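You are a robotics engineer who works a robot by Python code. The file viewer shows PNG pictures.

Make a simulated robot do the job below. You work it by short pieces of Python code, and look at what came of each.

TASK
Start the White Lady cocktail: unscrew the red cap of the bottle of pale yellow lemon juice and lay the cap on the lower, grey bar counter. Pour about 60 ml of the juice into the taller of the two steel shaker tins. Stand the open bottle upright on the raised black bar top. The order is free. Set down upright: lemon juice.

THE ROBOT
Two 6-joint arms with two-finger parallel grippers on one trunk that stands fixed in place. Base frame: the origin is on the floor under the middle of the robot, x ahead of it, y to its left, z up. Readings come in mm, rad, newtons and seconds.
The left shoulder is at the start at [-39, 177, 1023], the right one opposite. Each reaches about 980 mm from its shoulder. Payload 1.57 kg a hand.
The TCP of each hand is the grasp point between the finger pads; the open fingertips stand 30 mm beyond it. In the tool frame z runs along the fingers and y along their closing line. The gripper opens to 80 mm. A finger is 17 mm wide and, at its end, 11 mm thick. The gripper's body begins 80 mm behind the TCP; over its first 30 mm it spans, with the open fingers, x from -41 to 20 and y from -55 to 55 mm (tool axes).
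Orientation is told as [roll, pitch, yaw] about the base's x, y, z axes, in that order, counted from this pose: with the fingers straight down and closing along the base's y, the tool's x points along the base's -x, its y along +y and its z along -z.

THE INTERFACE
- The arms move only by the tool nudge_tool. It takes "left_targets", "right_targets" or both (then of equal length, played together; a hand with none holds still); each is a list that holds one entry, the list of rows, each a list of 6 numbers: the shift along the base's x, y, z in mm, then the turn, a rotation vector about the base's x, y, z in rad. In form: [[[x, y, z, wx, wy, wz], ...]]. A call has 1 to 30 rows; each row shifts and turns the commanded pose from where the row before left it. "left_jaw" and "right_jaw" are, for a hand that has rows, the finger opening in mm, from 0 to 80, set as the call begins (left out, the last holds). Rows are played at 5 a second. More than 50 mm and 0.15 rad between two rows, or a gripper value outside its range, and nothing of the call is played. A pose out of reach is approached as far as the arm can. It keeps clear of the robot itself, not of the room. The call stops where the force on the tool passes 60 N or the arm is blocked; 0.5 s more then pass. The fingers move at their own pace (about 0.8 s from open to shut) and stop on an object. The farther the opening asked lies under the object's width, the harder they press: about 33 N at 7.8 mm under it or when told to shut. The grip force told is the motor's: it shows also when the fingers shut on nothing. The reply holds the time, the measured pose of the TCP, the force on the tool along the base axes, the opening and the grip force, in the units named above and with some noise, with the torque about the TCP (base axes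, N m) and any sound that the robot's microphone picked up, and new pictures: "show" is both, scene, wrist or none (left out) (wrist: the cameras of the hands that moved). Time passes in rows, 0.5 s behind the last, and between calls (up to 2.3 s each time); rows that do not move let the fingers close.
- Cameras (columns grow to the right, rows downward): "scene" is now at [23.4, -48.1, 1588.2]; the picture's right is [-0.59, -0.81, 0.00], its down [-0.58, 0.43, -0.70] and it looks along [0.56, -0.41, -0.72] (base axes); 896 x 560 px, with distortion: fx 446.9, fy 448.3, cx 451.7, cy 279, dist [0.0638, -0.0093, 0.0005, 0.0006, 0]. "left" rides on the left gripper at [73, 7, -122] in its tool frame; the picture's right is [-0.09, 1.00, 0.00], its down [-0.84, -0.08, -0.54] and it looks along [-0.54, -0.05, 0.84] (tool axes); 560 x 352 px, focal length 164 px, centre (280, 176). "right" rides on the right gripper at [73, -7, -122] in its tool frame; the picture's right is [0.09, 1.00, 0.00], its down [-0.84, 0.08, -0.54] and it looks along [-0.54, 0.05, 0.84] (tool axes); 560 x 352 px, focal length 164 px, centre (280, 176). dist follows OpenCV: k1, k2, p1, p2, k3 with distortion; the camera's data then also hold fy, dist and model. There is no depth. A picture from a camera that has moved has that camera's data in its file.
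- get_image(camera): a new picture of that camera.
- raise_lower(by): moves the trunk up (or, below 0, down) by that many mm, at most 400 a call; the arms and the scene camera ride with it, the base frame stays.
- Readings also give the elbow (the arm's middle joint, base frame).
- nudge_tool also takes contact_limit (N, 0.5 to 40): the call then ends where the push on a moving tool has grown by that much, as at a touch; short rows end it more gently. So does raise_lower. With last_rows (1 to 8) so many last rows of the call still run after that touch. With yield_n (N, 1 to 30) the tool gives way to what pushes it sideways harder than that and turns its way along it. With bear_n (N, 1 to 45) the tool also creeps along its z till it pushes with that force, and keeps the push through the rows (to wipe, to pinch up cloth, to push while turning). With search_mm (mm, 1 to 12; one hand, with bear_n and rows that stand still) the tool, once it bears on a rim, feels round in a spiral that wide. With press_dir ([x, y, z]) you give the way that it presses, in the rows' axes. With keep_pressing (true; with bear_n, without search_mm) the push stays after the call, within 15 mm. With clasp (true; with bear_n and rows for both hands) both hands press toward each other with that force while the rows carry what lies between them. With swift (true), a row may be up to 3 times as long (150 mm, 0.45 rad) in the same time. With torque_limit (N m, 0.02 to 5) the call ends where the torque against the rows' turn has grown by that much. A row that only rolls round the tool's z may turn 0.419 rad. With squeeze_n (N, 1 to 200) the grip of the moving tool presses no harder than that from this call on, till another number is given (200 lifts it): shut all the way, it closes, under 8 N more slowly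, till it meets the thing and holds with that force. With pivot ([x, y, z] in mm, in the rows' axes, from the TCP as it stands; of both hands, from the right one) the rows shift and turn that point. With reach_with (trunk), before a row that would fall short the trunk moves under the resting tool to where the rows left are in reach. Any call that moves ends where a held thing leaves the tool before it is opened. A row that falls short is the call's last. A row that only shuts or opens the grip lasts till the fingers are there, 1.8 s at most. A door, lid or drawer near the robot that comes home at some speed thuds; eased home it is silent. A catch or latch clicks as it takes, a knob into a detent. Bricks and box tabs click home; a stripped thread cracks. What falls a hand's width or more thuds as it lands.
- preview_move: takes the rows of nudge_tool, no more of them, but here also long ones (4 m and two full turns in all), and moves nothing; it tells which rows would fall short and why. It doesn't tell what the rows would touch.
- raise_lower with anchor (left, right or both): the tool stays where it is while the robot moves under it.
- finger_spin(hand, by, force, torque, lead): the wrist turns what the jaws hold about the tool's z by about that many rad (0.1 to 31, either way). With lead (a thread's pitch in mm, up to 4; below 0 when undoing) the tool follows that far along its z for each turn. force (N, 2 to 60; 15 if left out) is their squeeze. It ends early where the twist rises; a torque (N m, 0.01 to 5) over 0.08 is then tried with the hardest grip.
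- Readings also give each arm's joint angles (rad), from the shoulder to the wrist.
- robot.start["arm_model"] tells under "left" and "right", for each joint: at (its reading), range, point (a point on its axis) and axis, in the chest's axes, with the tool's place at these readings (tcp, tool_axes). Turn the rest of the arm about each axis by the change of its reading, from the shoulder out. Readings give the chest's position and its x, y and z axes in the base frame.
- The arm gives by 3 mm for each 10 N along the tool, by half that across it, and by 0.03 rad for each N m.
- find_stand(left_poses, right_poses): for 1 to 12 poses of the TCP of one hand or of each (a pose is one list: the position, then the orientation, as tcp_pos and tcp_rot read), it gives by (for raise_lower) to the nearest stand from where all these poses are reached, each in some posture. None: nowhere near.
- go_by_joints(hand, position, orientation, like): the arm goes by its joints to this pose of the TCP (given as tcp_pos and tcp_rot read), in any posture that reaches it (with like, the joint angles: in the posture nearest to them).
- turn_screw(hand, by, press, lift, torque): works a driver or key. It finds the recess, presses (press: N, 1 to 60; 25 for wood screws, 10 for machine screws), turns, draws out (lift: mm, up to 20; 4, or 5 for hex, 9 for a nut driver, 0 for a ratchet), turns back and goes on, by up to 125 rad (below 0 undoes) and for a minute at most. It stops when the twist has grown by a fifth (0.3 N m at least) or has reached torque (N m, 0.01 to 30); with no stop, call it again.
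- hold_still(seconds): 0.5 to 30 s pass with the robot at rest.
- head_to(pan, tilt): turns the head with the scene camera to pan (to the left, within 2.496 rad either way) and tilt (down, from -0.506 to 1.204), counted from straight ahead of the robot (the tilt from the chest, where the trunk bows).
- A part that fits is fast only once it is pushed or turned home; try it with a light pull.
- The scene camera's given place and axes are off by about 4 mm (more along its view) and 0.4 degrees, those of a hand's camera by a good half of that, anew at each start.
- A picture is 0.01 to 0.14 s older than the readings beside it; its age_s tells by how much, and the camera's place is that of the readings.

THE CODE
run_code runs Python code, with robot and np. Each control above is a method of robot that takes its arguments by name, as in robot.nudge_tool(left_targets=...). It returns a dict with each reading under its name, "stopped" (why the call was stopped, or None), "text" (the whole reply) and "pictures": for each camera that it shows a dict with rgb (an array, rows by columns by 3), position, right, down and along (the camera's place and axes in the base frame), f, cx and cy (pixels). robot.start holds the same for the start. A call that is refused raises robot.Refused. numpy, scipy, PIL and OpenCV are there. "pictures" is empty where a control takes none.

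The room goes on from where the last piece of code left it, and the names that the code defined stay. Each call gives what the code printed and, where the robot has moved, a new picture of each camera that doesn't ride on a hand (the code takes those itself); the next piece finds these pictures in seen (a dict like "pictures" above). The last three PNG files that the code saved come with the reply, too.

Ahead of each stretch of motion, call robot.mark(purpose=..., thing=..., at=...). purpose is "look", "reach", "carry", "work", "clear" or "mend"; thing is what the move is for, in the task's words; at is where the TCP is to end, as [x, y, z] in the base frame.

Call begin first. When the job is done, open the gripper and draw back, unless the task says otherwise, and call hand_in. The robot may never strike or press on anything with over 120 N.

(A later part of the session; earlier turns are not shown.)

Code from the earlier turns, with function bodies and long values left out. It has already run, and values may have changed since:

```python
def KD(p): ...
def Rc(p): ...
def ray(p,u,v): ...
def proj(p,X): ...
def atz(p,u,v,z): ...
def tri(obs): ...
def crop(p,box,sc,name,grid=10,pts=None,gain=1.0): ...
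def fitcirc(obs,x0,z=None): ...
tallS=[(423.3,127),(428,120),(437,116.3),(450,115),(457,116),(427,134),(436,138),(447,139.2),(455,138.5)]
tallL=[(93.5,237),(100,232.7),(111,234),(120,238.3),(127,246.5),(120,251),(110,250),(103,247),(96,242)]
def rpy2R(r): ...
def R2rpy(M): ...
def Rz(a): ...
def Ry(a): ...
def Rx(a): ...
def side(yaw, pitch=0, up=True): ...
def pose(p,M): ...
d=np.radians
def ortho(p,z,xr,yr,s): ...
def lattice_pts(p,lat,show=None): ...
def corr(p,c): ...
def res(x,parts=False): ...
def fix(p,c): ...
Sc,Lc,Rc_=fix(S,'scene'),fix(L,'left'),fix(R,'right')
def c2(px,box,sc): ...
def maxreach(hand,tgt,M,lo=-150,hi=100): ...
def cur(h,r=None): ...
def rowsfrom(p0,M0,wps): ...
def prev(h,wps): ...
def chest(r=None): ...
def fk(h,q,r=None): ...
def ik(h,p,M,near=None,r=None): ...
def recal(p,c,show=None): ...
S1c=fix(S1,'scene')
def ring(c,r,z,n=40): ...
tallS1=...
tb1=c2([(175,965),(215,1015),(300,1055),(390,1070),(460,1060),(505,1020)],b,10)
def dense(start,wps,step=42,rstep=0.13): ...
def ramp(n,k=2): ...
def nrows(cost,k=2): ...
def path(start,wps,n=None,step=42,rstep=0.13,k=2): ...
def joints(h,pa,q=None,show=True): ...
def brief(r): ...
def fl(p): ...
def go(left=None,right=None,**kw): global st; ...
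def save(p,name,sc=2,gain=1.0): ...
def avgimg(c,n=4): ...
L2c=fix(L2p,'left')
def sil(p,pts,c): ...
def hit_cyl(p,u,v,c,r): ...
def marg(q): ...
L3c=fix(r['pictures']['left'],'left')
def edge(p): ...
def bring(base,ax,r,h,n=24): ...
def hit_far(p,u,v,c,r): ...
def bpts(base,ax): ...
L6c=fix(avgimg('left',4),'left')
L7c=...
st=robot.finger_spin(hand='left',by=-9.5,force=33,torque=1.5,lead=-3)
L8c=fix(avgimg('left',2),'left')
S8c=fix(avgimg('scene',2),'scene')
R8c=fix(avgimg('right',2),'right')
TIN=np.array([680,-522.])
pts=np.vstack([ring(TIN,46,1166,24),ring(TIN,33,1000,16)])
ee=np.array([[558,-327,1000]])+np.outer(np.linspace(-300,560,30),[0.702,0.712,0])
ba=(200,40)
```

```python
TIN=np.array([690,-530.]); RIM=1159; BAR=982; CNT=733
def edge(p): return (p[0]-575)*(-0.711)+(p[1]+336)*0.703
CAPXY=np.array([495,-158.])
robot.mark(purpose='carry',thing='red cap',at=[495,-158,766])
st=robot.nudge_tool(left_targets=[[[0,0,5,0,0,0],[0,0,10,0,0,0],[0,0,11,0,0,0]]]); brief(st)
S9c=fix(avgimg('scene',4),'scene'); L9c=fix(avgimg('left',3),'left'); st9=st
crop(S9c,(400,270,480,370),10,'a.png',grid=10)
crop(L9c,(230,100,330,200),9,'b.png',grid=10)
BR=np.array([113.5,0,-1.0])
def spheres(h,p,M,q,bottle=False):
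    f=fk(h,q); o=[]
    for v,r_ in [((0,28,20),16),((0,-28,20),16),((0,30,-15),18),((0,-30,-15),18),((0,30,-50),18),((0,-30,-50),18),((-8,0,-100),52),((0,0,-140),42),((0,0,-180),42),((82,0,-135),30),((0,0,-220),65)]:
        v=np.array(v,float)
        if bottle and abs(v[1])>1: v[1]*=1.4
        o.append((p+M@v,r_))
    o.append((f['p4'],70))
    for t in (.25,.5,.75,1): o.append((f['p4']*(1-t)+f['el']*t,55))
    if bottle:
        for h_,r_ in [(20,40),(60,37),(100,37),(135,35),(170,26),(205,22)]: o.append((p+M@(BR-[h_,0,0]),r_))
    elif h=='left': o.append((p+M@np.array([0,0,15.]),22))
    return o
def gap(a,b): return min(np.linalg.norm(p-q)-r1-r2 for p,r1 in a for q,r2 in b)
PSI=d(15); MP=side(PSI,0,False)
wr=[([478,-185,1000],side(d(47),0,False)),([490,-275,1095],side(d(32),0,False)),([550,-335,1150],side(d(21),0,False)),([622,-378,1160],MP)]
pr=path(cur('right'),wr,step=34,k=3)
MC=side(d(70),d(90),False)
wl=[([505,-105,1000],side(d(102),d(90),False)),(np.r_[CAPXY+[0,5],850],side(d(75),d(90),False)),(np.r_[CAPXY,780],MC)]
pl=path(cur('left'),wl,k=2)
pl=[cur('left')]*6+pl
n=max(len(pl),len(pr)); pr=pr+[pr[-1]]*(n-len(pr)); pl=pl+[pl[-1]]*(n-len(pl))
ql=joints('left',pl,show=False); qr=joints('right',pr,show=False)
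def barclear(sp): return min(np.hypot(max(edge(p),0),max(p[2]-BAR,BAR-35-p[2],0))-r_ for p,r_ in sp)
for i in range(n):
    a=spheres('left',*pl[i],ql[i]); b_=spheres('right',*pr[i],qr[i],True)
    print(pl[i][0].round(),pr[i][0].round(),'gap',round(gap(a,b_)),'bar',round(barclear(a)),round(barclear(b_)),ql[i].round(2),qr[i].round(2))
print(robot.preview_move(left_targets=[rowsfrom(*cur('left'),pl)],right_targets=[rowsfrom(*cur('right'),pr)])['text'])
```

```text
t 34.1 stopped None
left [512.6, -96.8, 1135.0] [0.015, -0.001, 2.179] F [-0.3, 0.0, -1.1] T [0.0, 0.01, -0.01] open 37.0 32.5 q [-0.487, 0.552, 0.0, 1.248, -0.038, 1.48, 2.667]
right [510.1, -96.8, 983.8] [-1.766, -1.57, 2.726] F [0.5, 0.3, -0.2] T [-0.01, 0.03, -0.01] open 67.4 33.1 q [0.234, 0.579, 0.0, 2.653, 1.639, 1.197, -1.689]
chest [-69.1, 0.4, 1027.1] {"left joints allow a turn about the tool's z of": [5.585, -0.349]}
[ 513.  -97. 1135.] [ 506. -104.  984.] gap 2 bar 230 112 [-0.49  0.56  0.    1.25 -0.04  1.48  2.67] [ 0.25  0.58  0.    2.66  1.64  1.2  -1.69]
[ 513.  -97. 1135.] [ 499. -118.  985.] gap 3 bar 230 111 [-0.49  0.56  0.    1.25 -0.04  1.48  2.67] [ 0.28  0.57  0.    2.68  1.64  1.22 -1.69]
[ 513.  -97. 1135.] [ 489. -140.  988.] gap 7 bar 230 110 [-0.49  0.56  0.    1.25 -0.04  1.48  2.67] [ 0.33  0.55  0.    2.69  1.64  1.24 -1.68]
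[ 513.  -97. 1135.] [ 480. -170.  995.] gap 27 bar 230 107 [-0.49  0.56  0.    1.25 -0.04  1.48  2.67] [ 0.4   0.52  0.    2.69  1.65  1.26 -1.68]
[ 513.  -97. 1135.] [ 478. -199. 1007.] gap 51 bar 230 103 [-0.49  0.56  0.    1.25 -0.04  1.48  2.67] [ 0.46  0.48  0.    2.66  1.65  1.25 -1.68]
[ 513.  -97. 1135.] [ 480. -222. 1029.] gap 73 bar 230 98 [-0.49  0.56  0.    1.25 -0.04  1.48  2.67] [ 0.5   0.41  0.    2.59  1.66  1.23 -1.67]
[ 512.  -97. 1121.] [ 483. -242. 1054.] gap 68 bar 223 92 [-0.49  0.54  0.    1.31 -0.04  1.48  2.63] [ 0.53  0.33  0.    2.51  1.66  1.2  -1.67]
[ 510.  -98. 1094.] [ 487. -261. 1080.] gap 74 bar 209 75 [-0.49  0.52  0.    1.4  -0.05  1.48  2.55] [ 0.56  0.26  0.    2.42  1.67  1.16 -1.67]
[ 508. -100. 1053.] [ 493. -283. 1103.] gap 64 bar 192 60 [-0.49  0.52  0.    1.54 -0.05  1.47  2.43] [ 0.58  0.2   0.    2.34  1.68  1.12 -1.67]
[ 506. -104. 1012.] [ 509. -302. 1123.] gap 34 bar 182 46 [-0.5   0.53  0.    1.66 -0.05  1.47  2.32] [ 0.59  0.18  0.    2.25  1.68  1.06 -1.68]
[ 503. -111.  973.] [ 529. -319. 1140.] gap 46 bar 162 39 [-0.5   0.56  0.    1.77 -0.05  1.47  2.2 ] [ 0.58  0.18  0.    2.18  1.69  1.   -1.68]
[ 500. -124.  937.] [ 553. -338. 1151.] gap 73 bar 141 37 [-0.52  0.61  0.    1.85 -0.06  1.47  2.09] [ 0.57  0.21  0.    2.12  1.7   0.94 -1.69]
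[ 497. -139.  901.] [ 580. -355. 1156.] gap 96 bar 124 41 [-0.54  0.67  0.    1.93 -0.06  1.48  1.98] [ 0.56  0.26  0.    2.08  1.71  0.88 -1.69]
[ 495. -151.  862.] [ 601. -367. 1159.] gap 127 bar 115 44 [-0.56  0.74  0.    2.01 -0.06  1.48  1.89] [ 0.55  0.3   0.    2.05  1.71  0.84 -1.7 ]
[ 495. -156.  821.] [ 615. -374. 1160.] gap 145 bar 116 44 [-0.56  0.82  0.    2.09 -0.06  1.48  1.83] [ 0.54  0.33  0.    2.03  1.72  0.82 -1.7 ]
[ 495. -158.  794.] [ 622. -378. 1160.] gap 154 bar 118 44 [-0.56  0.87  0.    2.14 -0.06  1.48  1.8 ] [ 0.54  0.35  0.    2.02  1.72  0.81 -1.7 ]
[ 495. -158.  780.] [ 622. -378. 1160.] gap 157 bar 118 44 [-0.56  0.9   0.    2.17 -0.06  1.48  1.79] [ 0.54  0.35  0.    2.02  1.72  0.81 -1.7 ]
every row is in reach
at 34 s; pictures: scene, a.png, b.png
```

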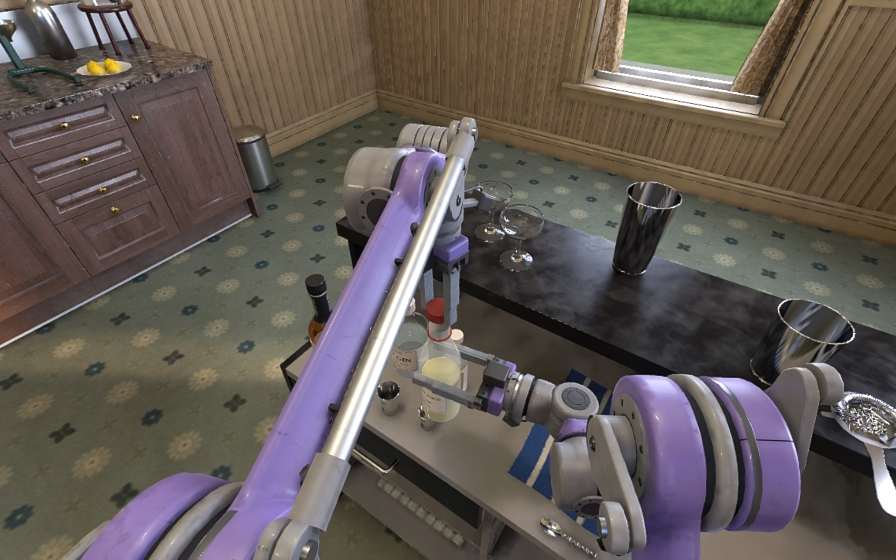

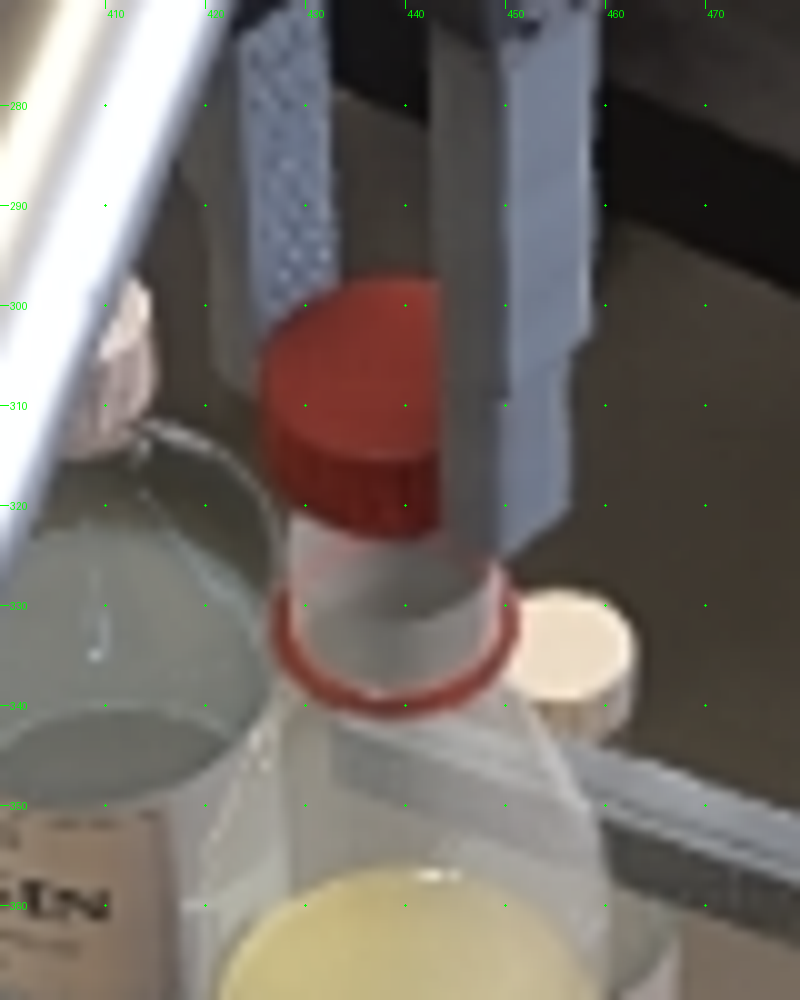

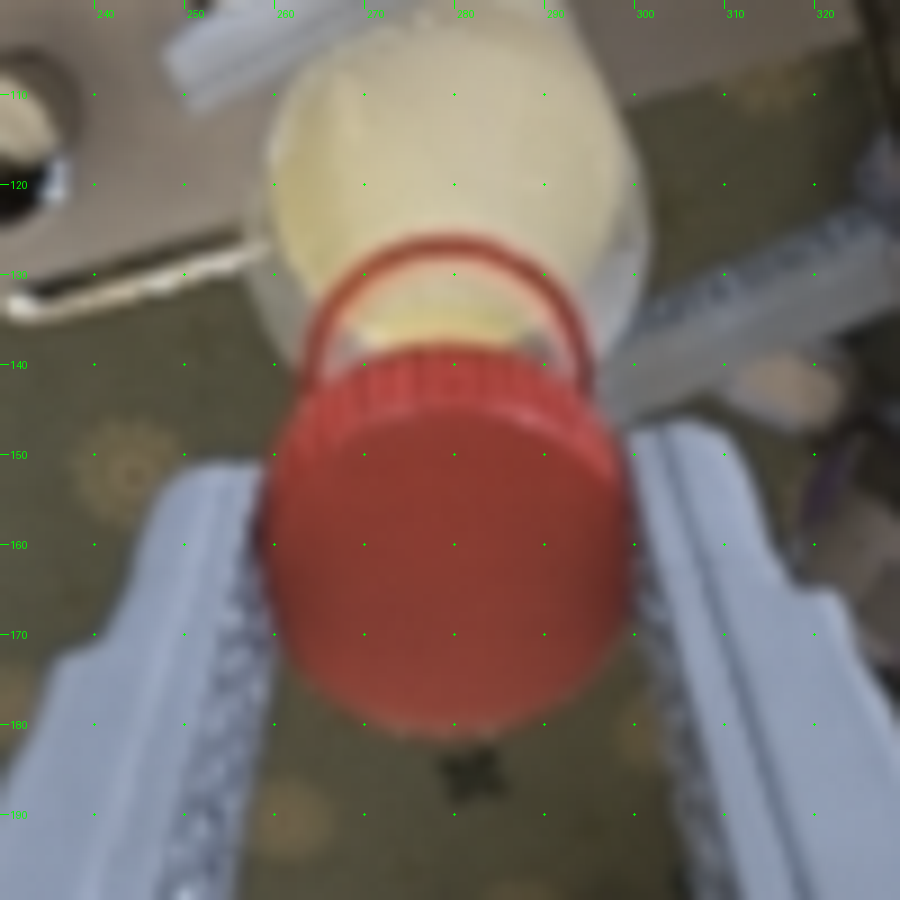

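```python
pl=[cur('left')]+pl; pr=pr+[pr[-1]]
r=go(left=pl,right=pr,show='both'); st10=r
L10c=fix(r['pictures']['left'],'left'); R10c=fix(r['pictures']['right'],'right')
save(L10c,'a.png',2); save(R10c,'b.png',3)
```

```text
t 38.0 stopped None
left [495.5, -156.9, 781.1] [-0.003, -0.006, 1.227] F [-0.9, -0.4, -0.3] T [0.0, 0.01, -0.04] open 37.0 33.0 q [-0.562, 0.89, 0.0, 2.171, -0.065, 1.477, 1.792]
right [620.7, -377.1, 1159.8] [-2.567, -1.569, 2.828] F [-0.3, 0.3, -4.4] T [0.02, 0.0, -0.04] open 67.4 32.9 q [0.539, 0.346, 0.0, 2.023, 1.724, 0.808, -1.709]
chest [-69.0, 0.3, 1027.1] {"left joints allow a turn about the tool's z of": [4.712, -1.222], "right joints allow a turn about the tool's z of": [4.712, -1.222]}
at 38 s; pictures: scene, a.png, b.png
```

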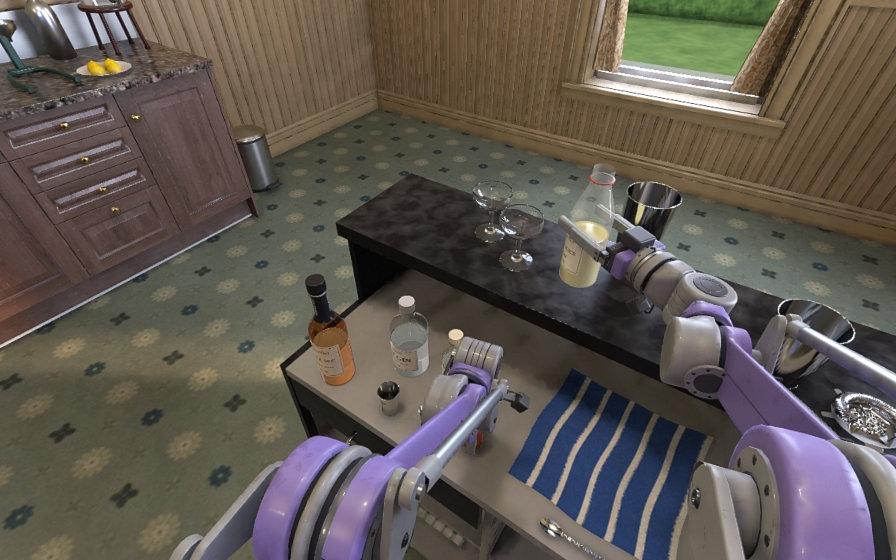

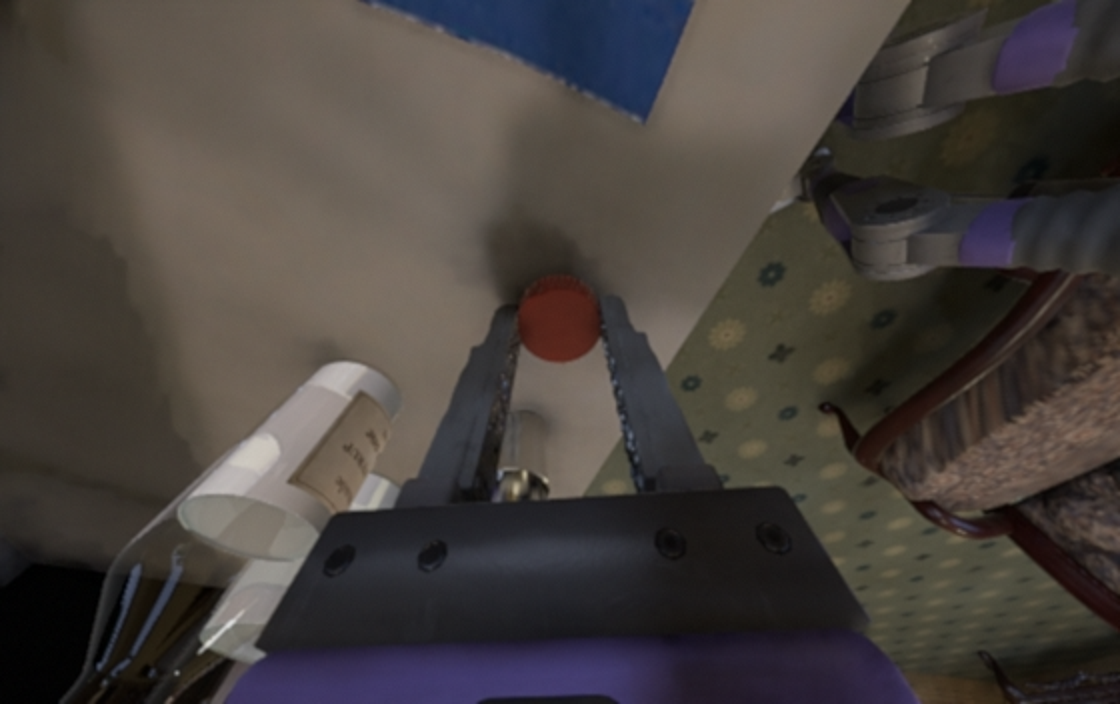

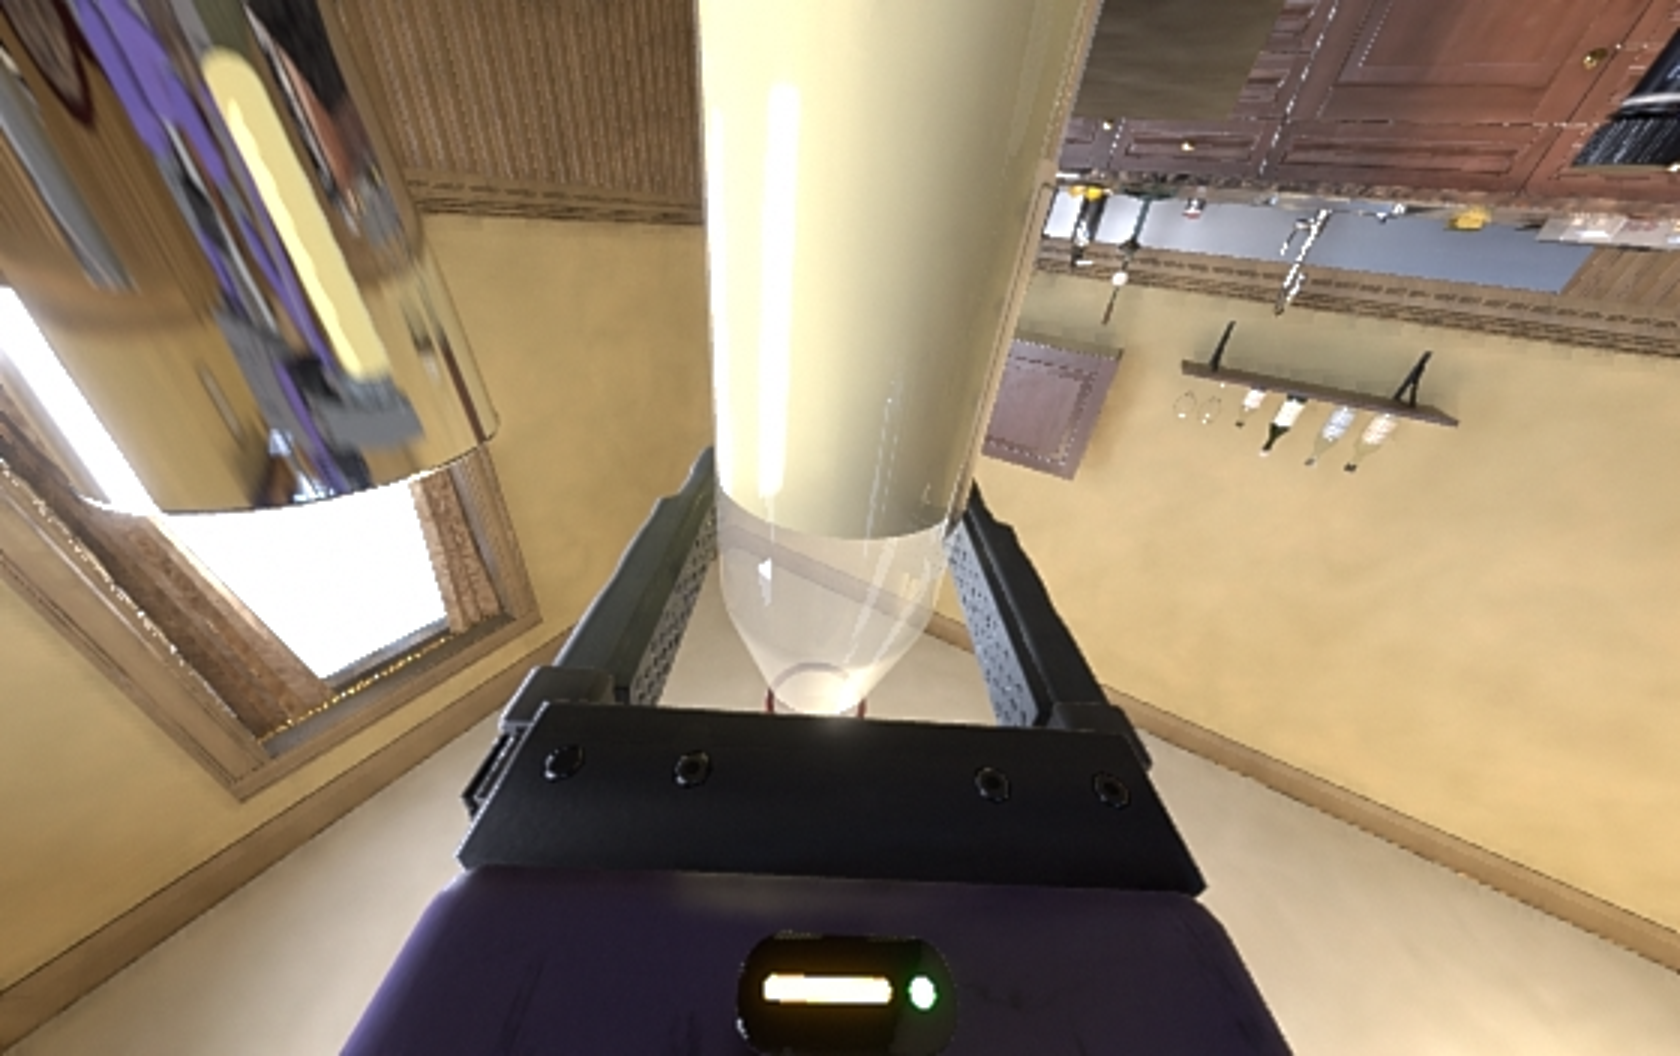

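```python
print(tri([(Sc,394.6,423),(L10c,322,61.5)]))
st=robot.nudge_tool(left_targets=[[[0,0,-5,0,0,0]]*2+[[0,0,-2.5,0,0,0]]+[[0,0,-1.5,0,0,0]]*8],contact_limit=3); brief(st)
```

```text
(array([ 429.1, -211.6,  734.7]), [0.4, 0.4])
t 40.6 stopped stopped in row 10 (left hand): the force on the tool changed by as much as was asked; the commanded pose now lies on the row's line, as far along as the tool got
left [493.4, -160.0, 761.5] [-0.002, -0.004, 1.231] F [-0.2, 0.3, 0.6] T [0.0, 0.01, -0.03] open 37.0 32.1 q [-0.564, 0.929, 0.0, 2.204, -0.065, 1.477, 1.796]
right [620.4, -377.0, 1159.8] [-2.565, -1.569, 2.828] F [0.0, 0.1, -2.9] T [0.01, -0.02, 0.03] open 67.4 32.9 q [0.541, 0.346, 0.0, 2.023, 1.724, 0.81, -1.709]
chest [-69.2, 0.4, 1027.1] {"left joints allow a turn about the tool's z of": [4.712, -1.222], 'stopped in row 10 (left hand)': "the force on the tool changed by as much as was asked; the commanded pose now lies on the row's line, as far along as the tool got"}
at 41 s; pictures: scene
```

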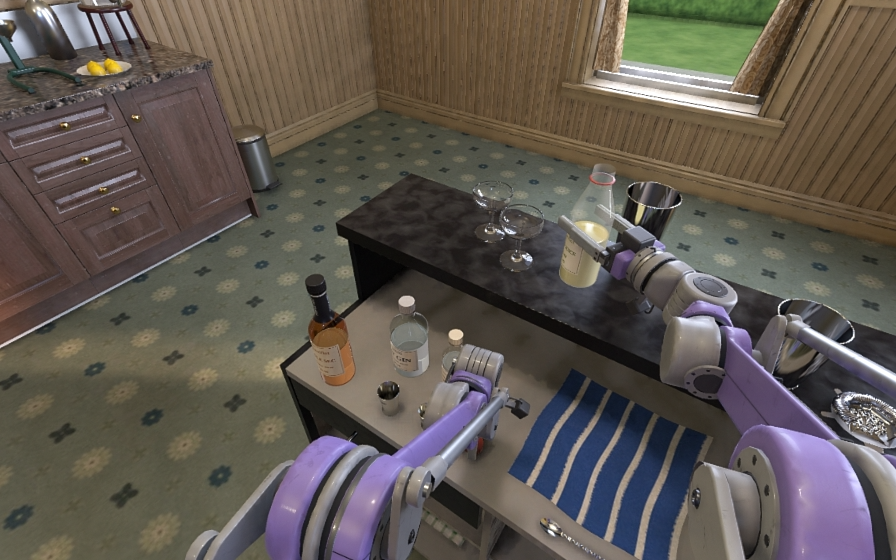

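```python
p,M=cur('left'); rest=np.array([420,20,960.])
pa=[(p,M)]+path((p,M),[(p+[0,0,60],M),([470,-100,905],M),(rest,M)])
print(robot.preview_move(left_targets=[rowsfrom(p,M,pa)])['text'])
robot.mark(purpose='clear',thing='red cap',at=fl(rest))
r=go(left=pa,left_jaw=56); st11=r
R11c=fix(avgimg('right',6),'right'); S11c=fix(avgimg('scene',6),'scene')
p,M=cur('right'); base=p+M@BR; ax=-M[:,0]
PROF=[(33.8,3),(33,99.7),(33.8,137),(20,197),(17.3,215.5)]
pts=np.vstack([bpts(base,ax),ring(TIN,46.7,RIM,36)])
crop(R11c,(0,40,200,200),8,'a.png',pts=proj(R11c,pts))
crop(R11c,(225,120,345,250),9,'b.png',pts=proj(R11c,pts))
crop(S11c,(545,150,700,300),8,'c.png',pts=proj(S11c,pts))
```

```text
every row is in reach
t 43.5 stopped None
left [420.5, 22.9, 960.6] [-0.002, -0.003, 1.231] F [-1.2, -0.6, 0.1] T [-0.02, -0.01, 0.02] open 56.2 0.0 q [-0.339, 0.218, 0.0, 1.986, -0.042, 1.464, 1.569]
right [620.6, -377.0, 1159.7] [-2.562, -1.566, 2.823] F [0.2, -0.1, -3.9] T [0.0, -0.01, 0.01] open 67.4 33.0 q [0.539, 0.346, 0.0, 2.023, 1.724, 0.81, -1.709]
chest [-69.1, 0.3, 1027.1] {"left joints allow a turn about the tool's z of": [4.538, -1.396]}
at 43 s; pictures: scene, a.png, b.png, c.png
```

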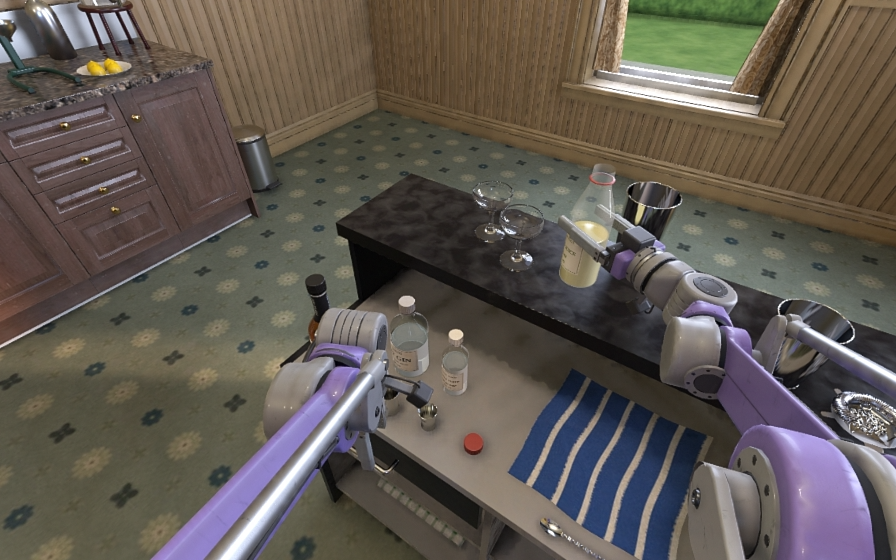

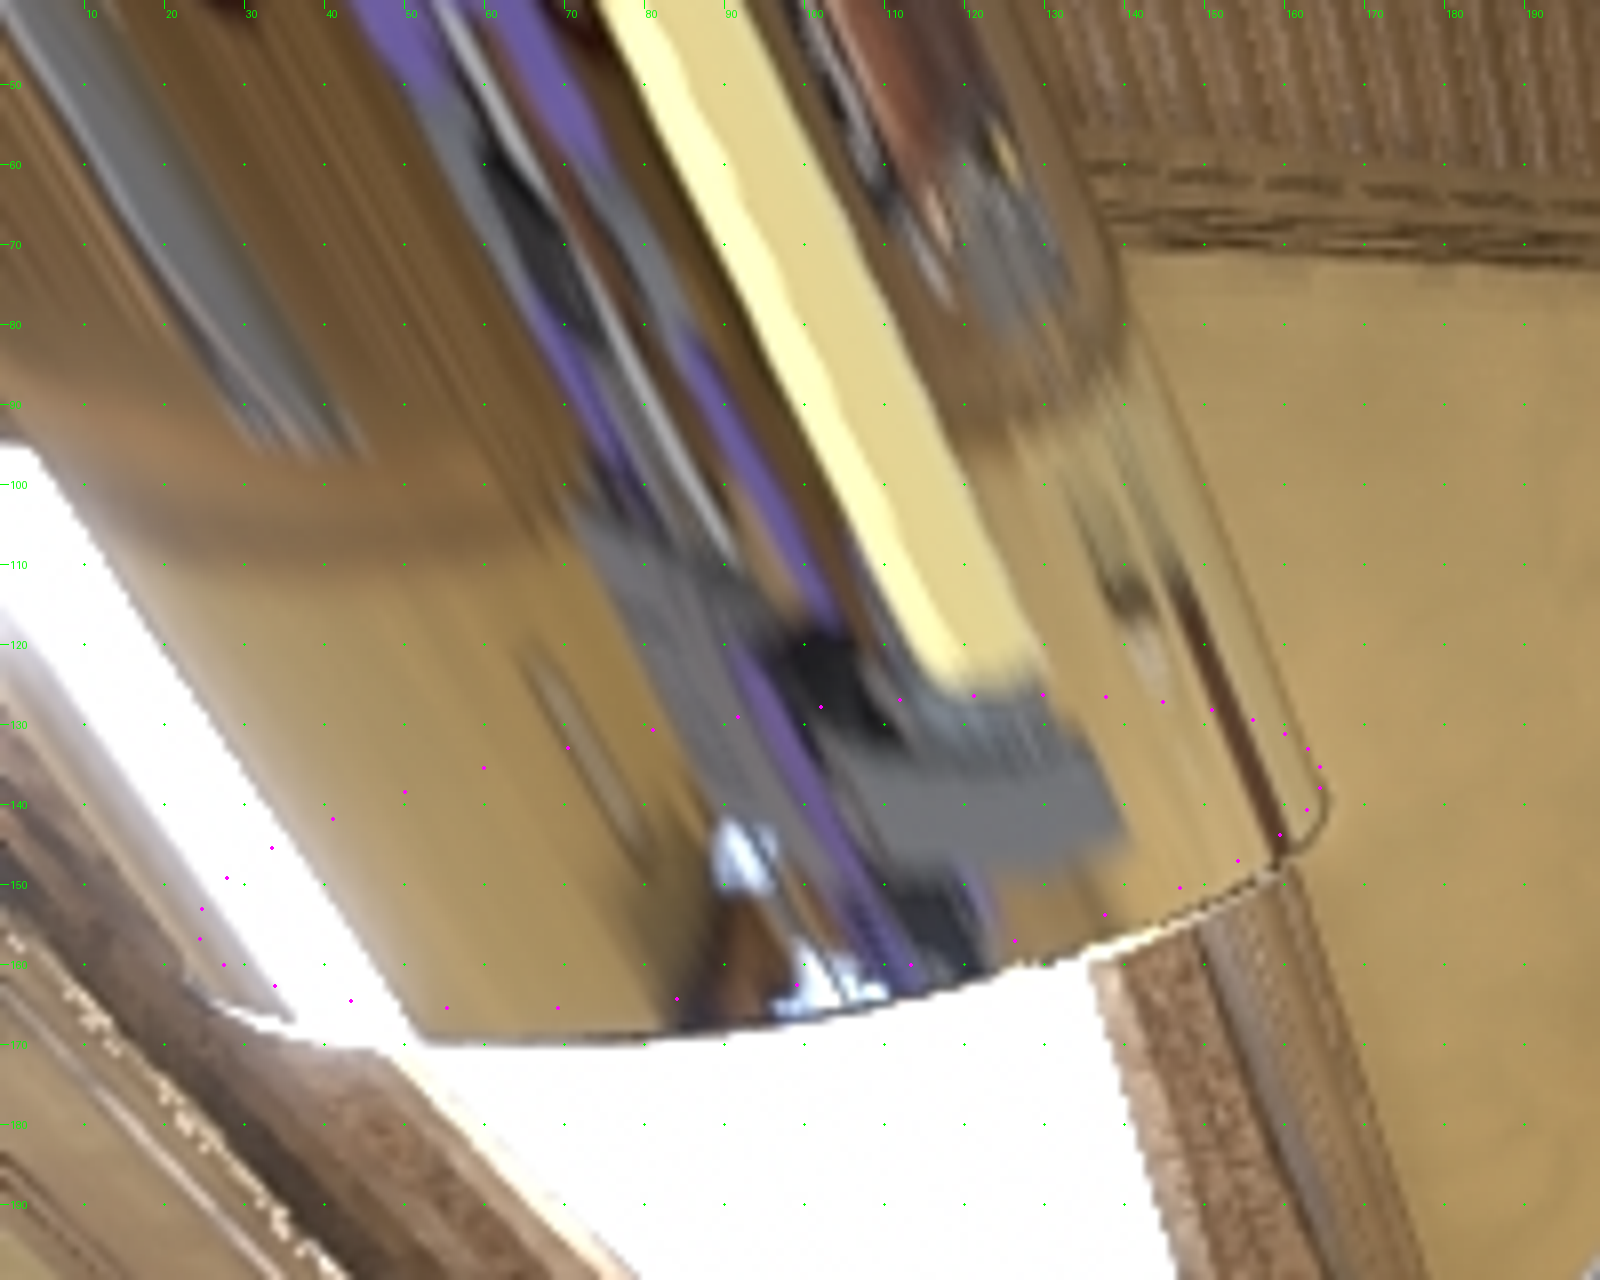

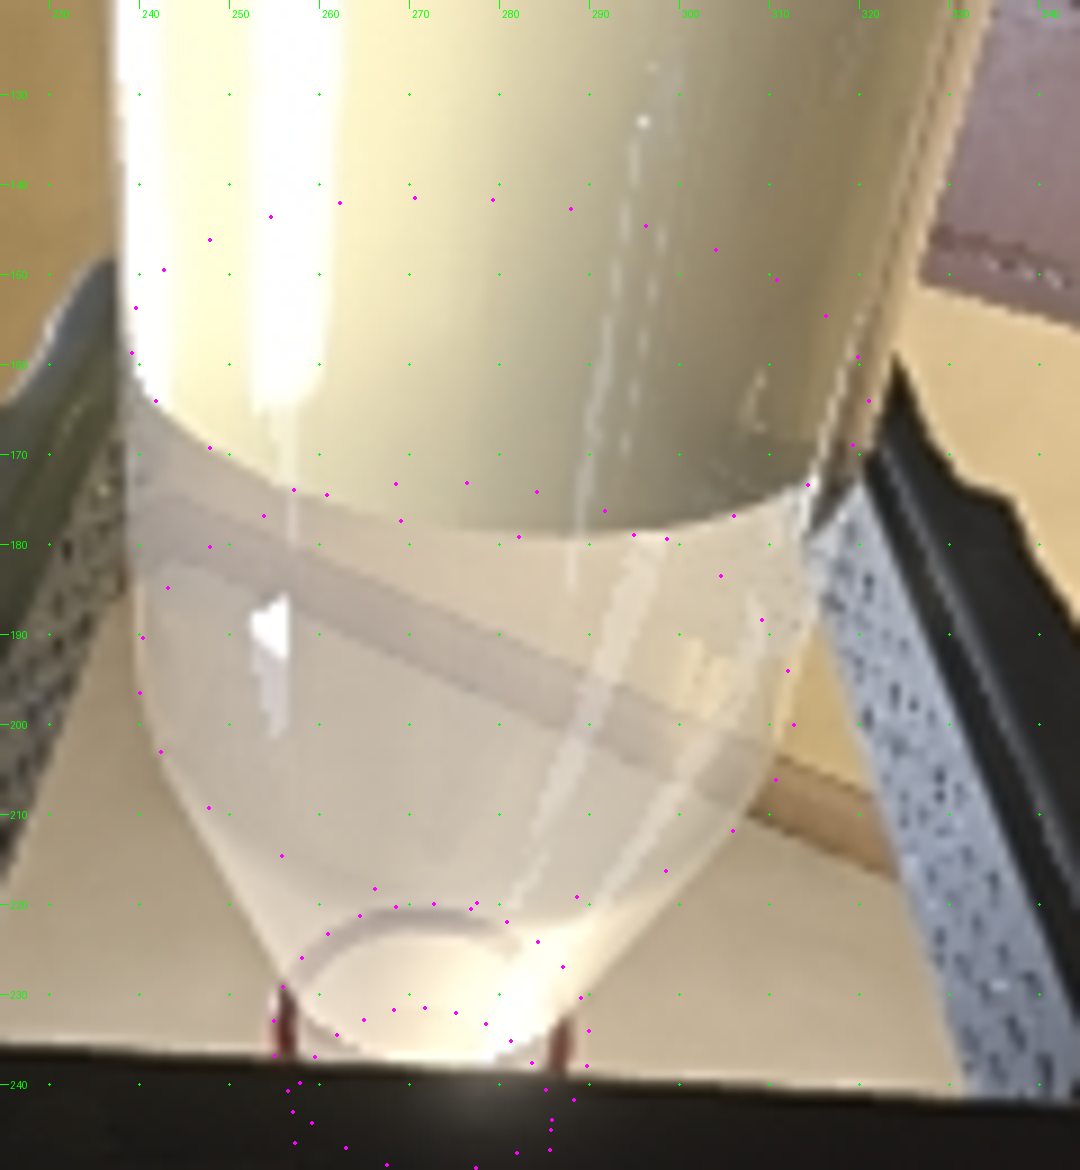

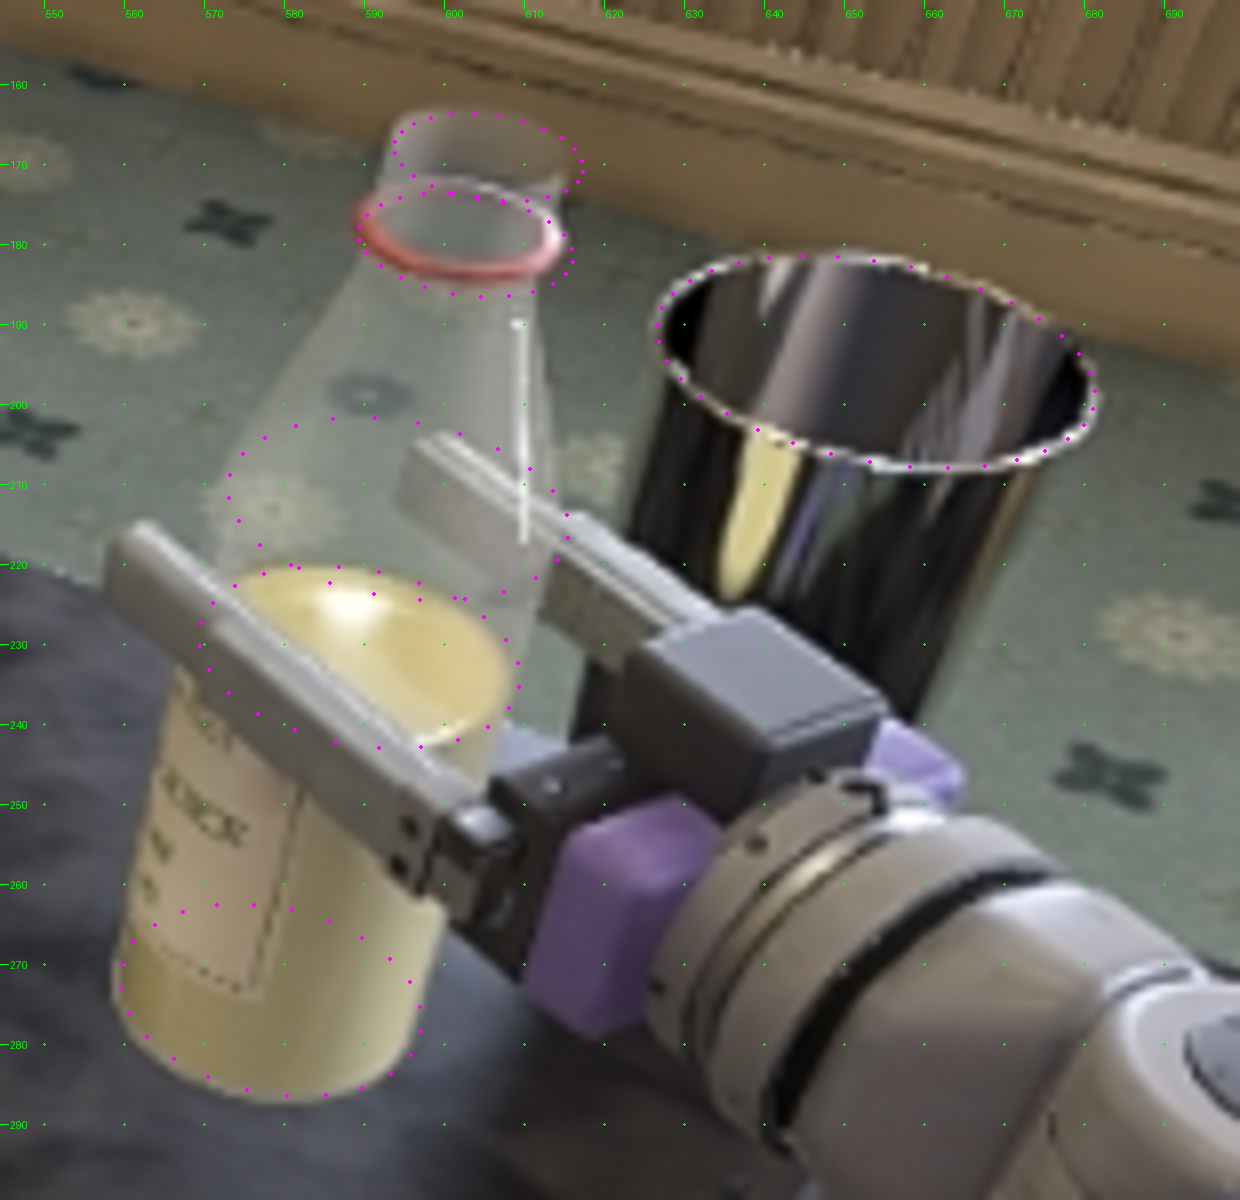

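```python
print('rim',fitcirc([(S1c,tallS1),(R11c,c2([(215,1008),(300,1040),(430,1047),(600,1046),(800,1026),(1000,977),(1200,915),(1310,848),(1331,800)],(0,40),8))],[690,-530,47.,1160]))
def intool(pc,p,M):
    q=dict(pc); q['position']=M.T@(pc['position']-p)
    for k in ('right','down','along'): q[k]=M.T@pc[k]
    return q
RT=intool(R11c,*cur('right',st11)); print(RT['position'],RT['along'])
crop(R8c,(220,0,380,130),9,'a.png')
crop(R8c,(220,120,380,250),9,'b.png')
```

```text
rim (array([ 686.8, -528.8,   47.2, 1161.2]), np.float64(0.48))
[  72.694   -6.08  -122.025] [-0.538  0.048  0.842]
at 43 s; pictures: a.png, b.png
```

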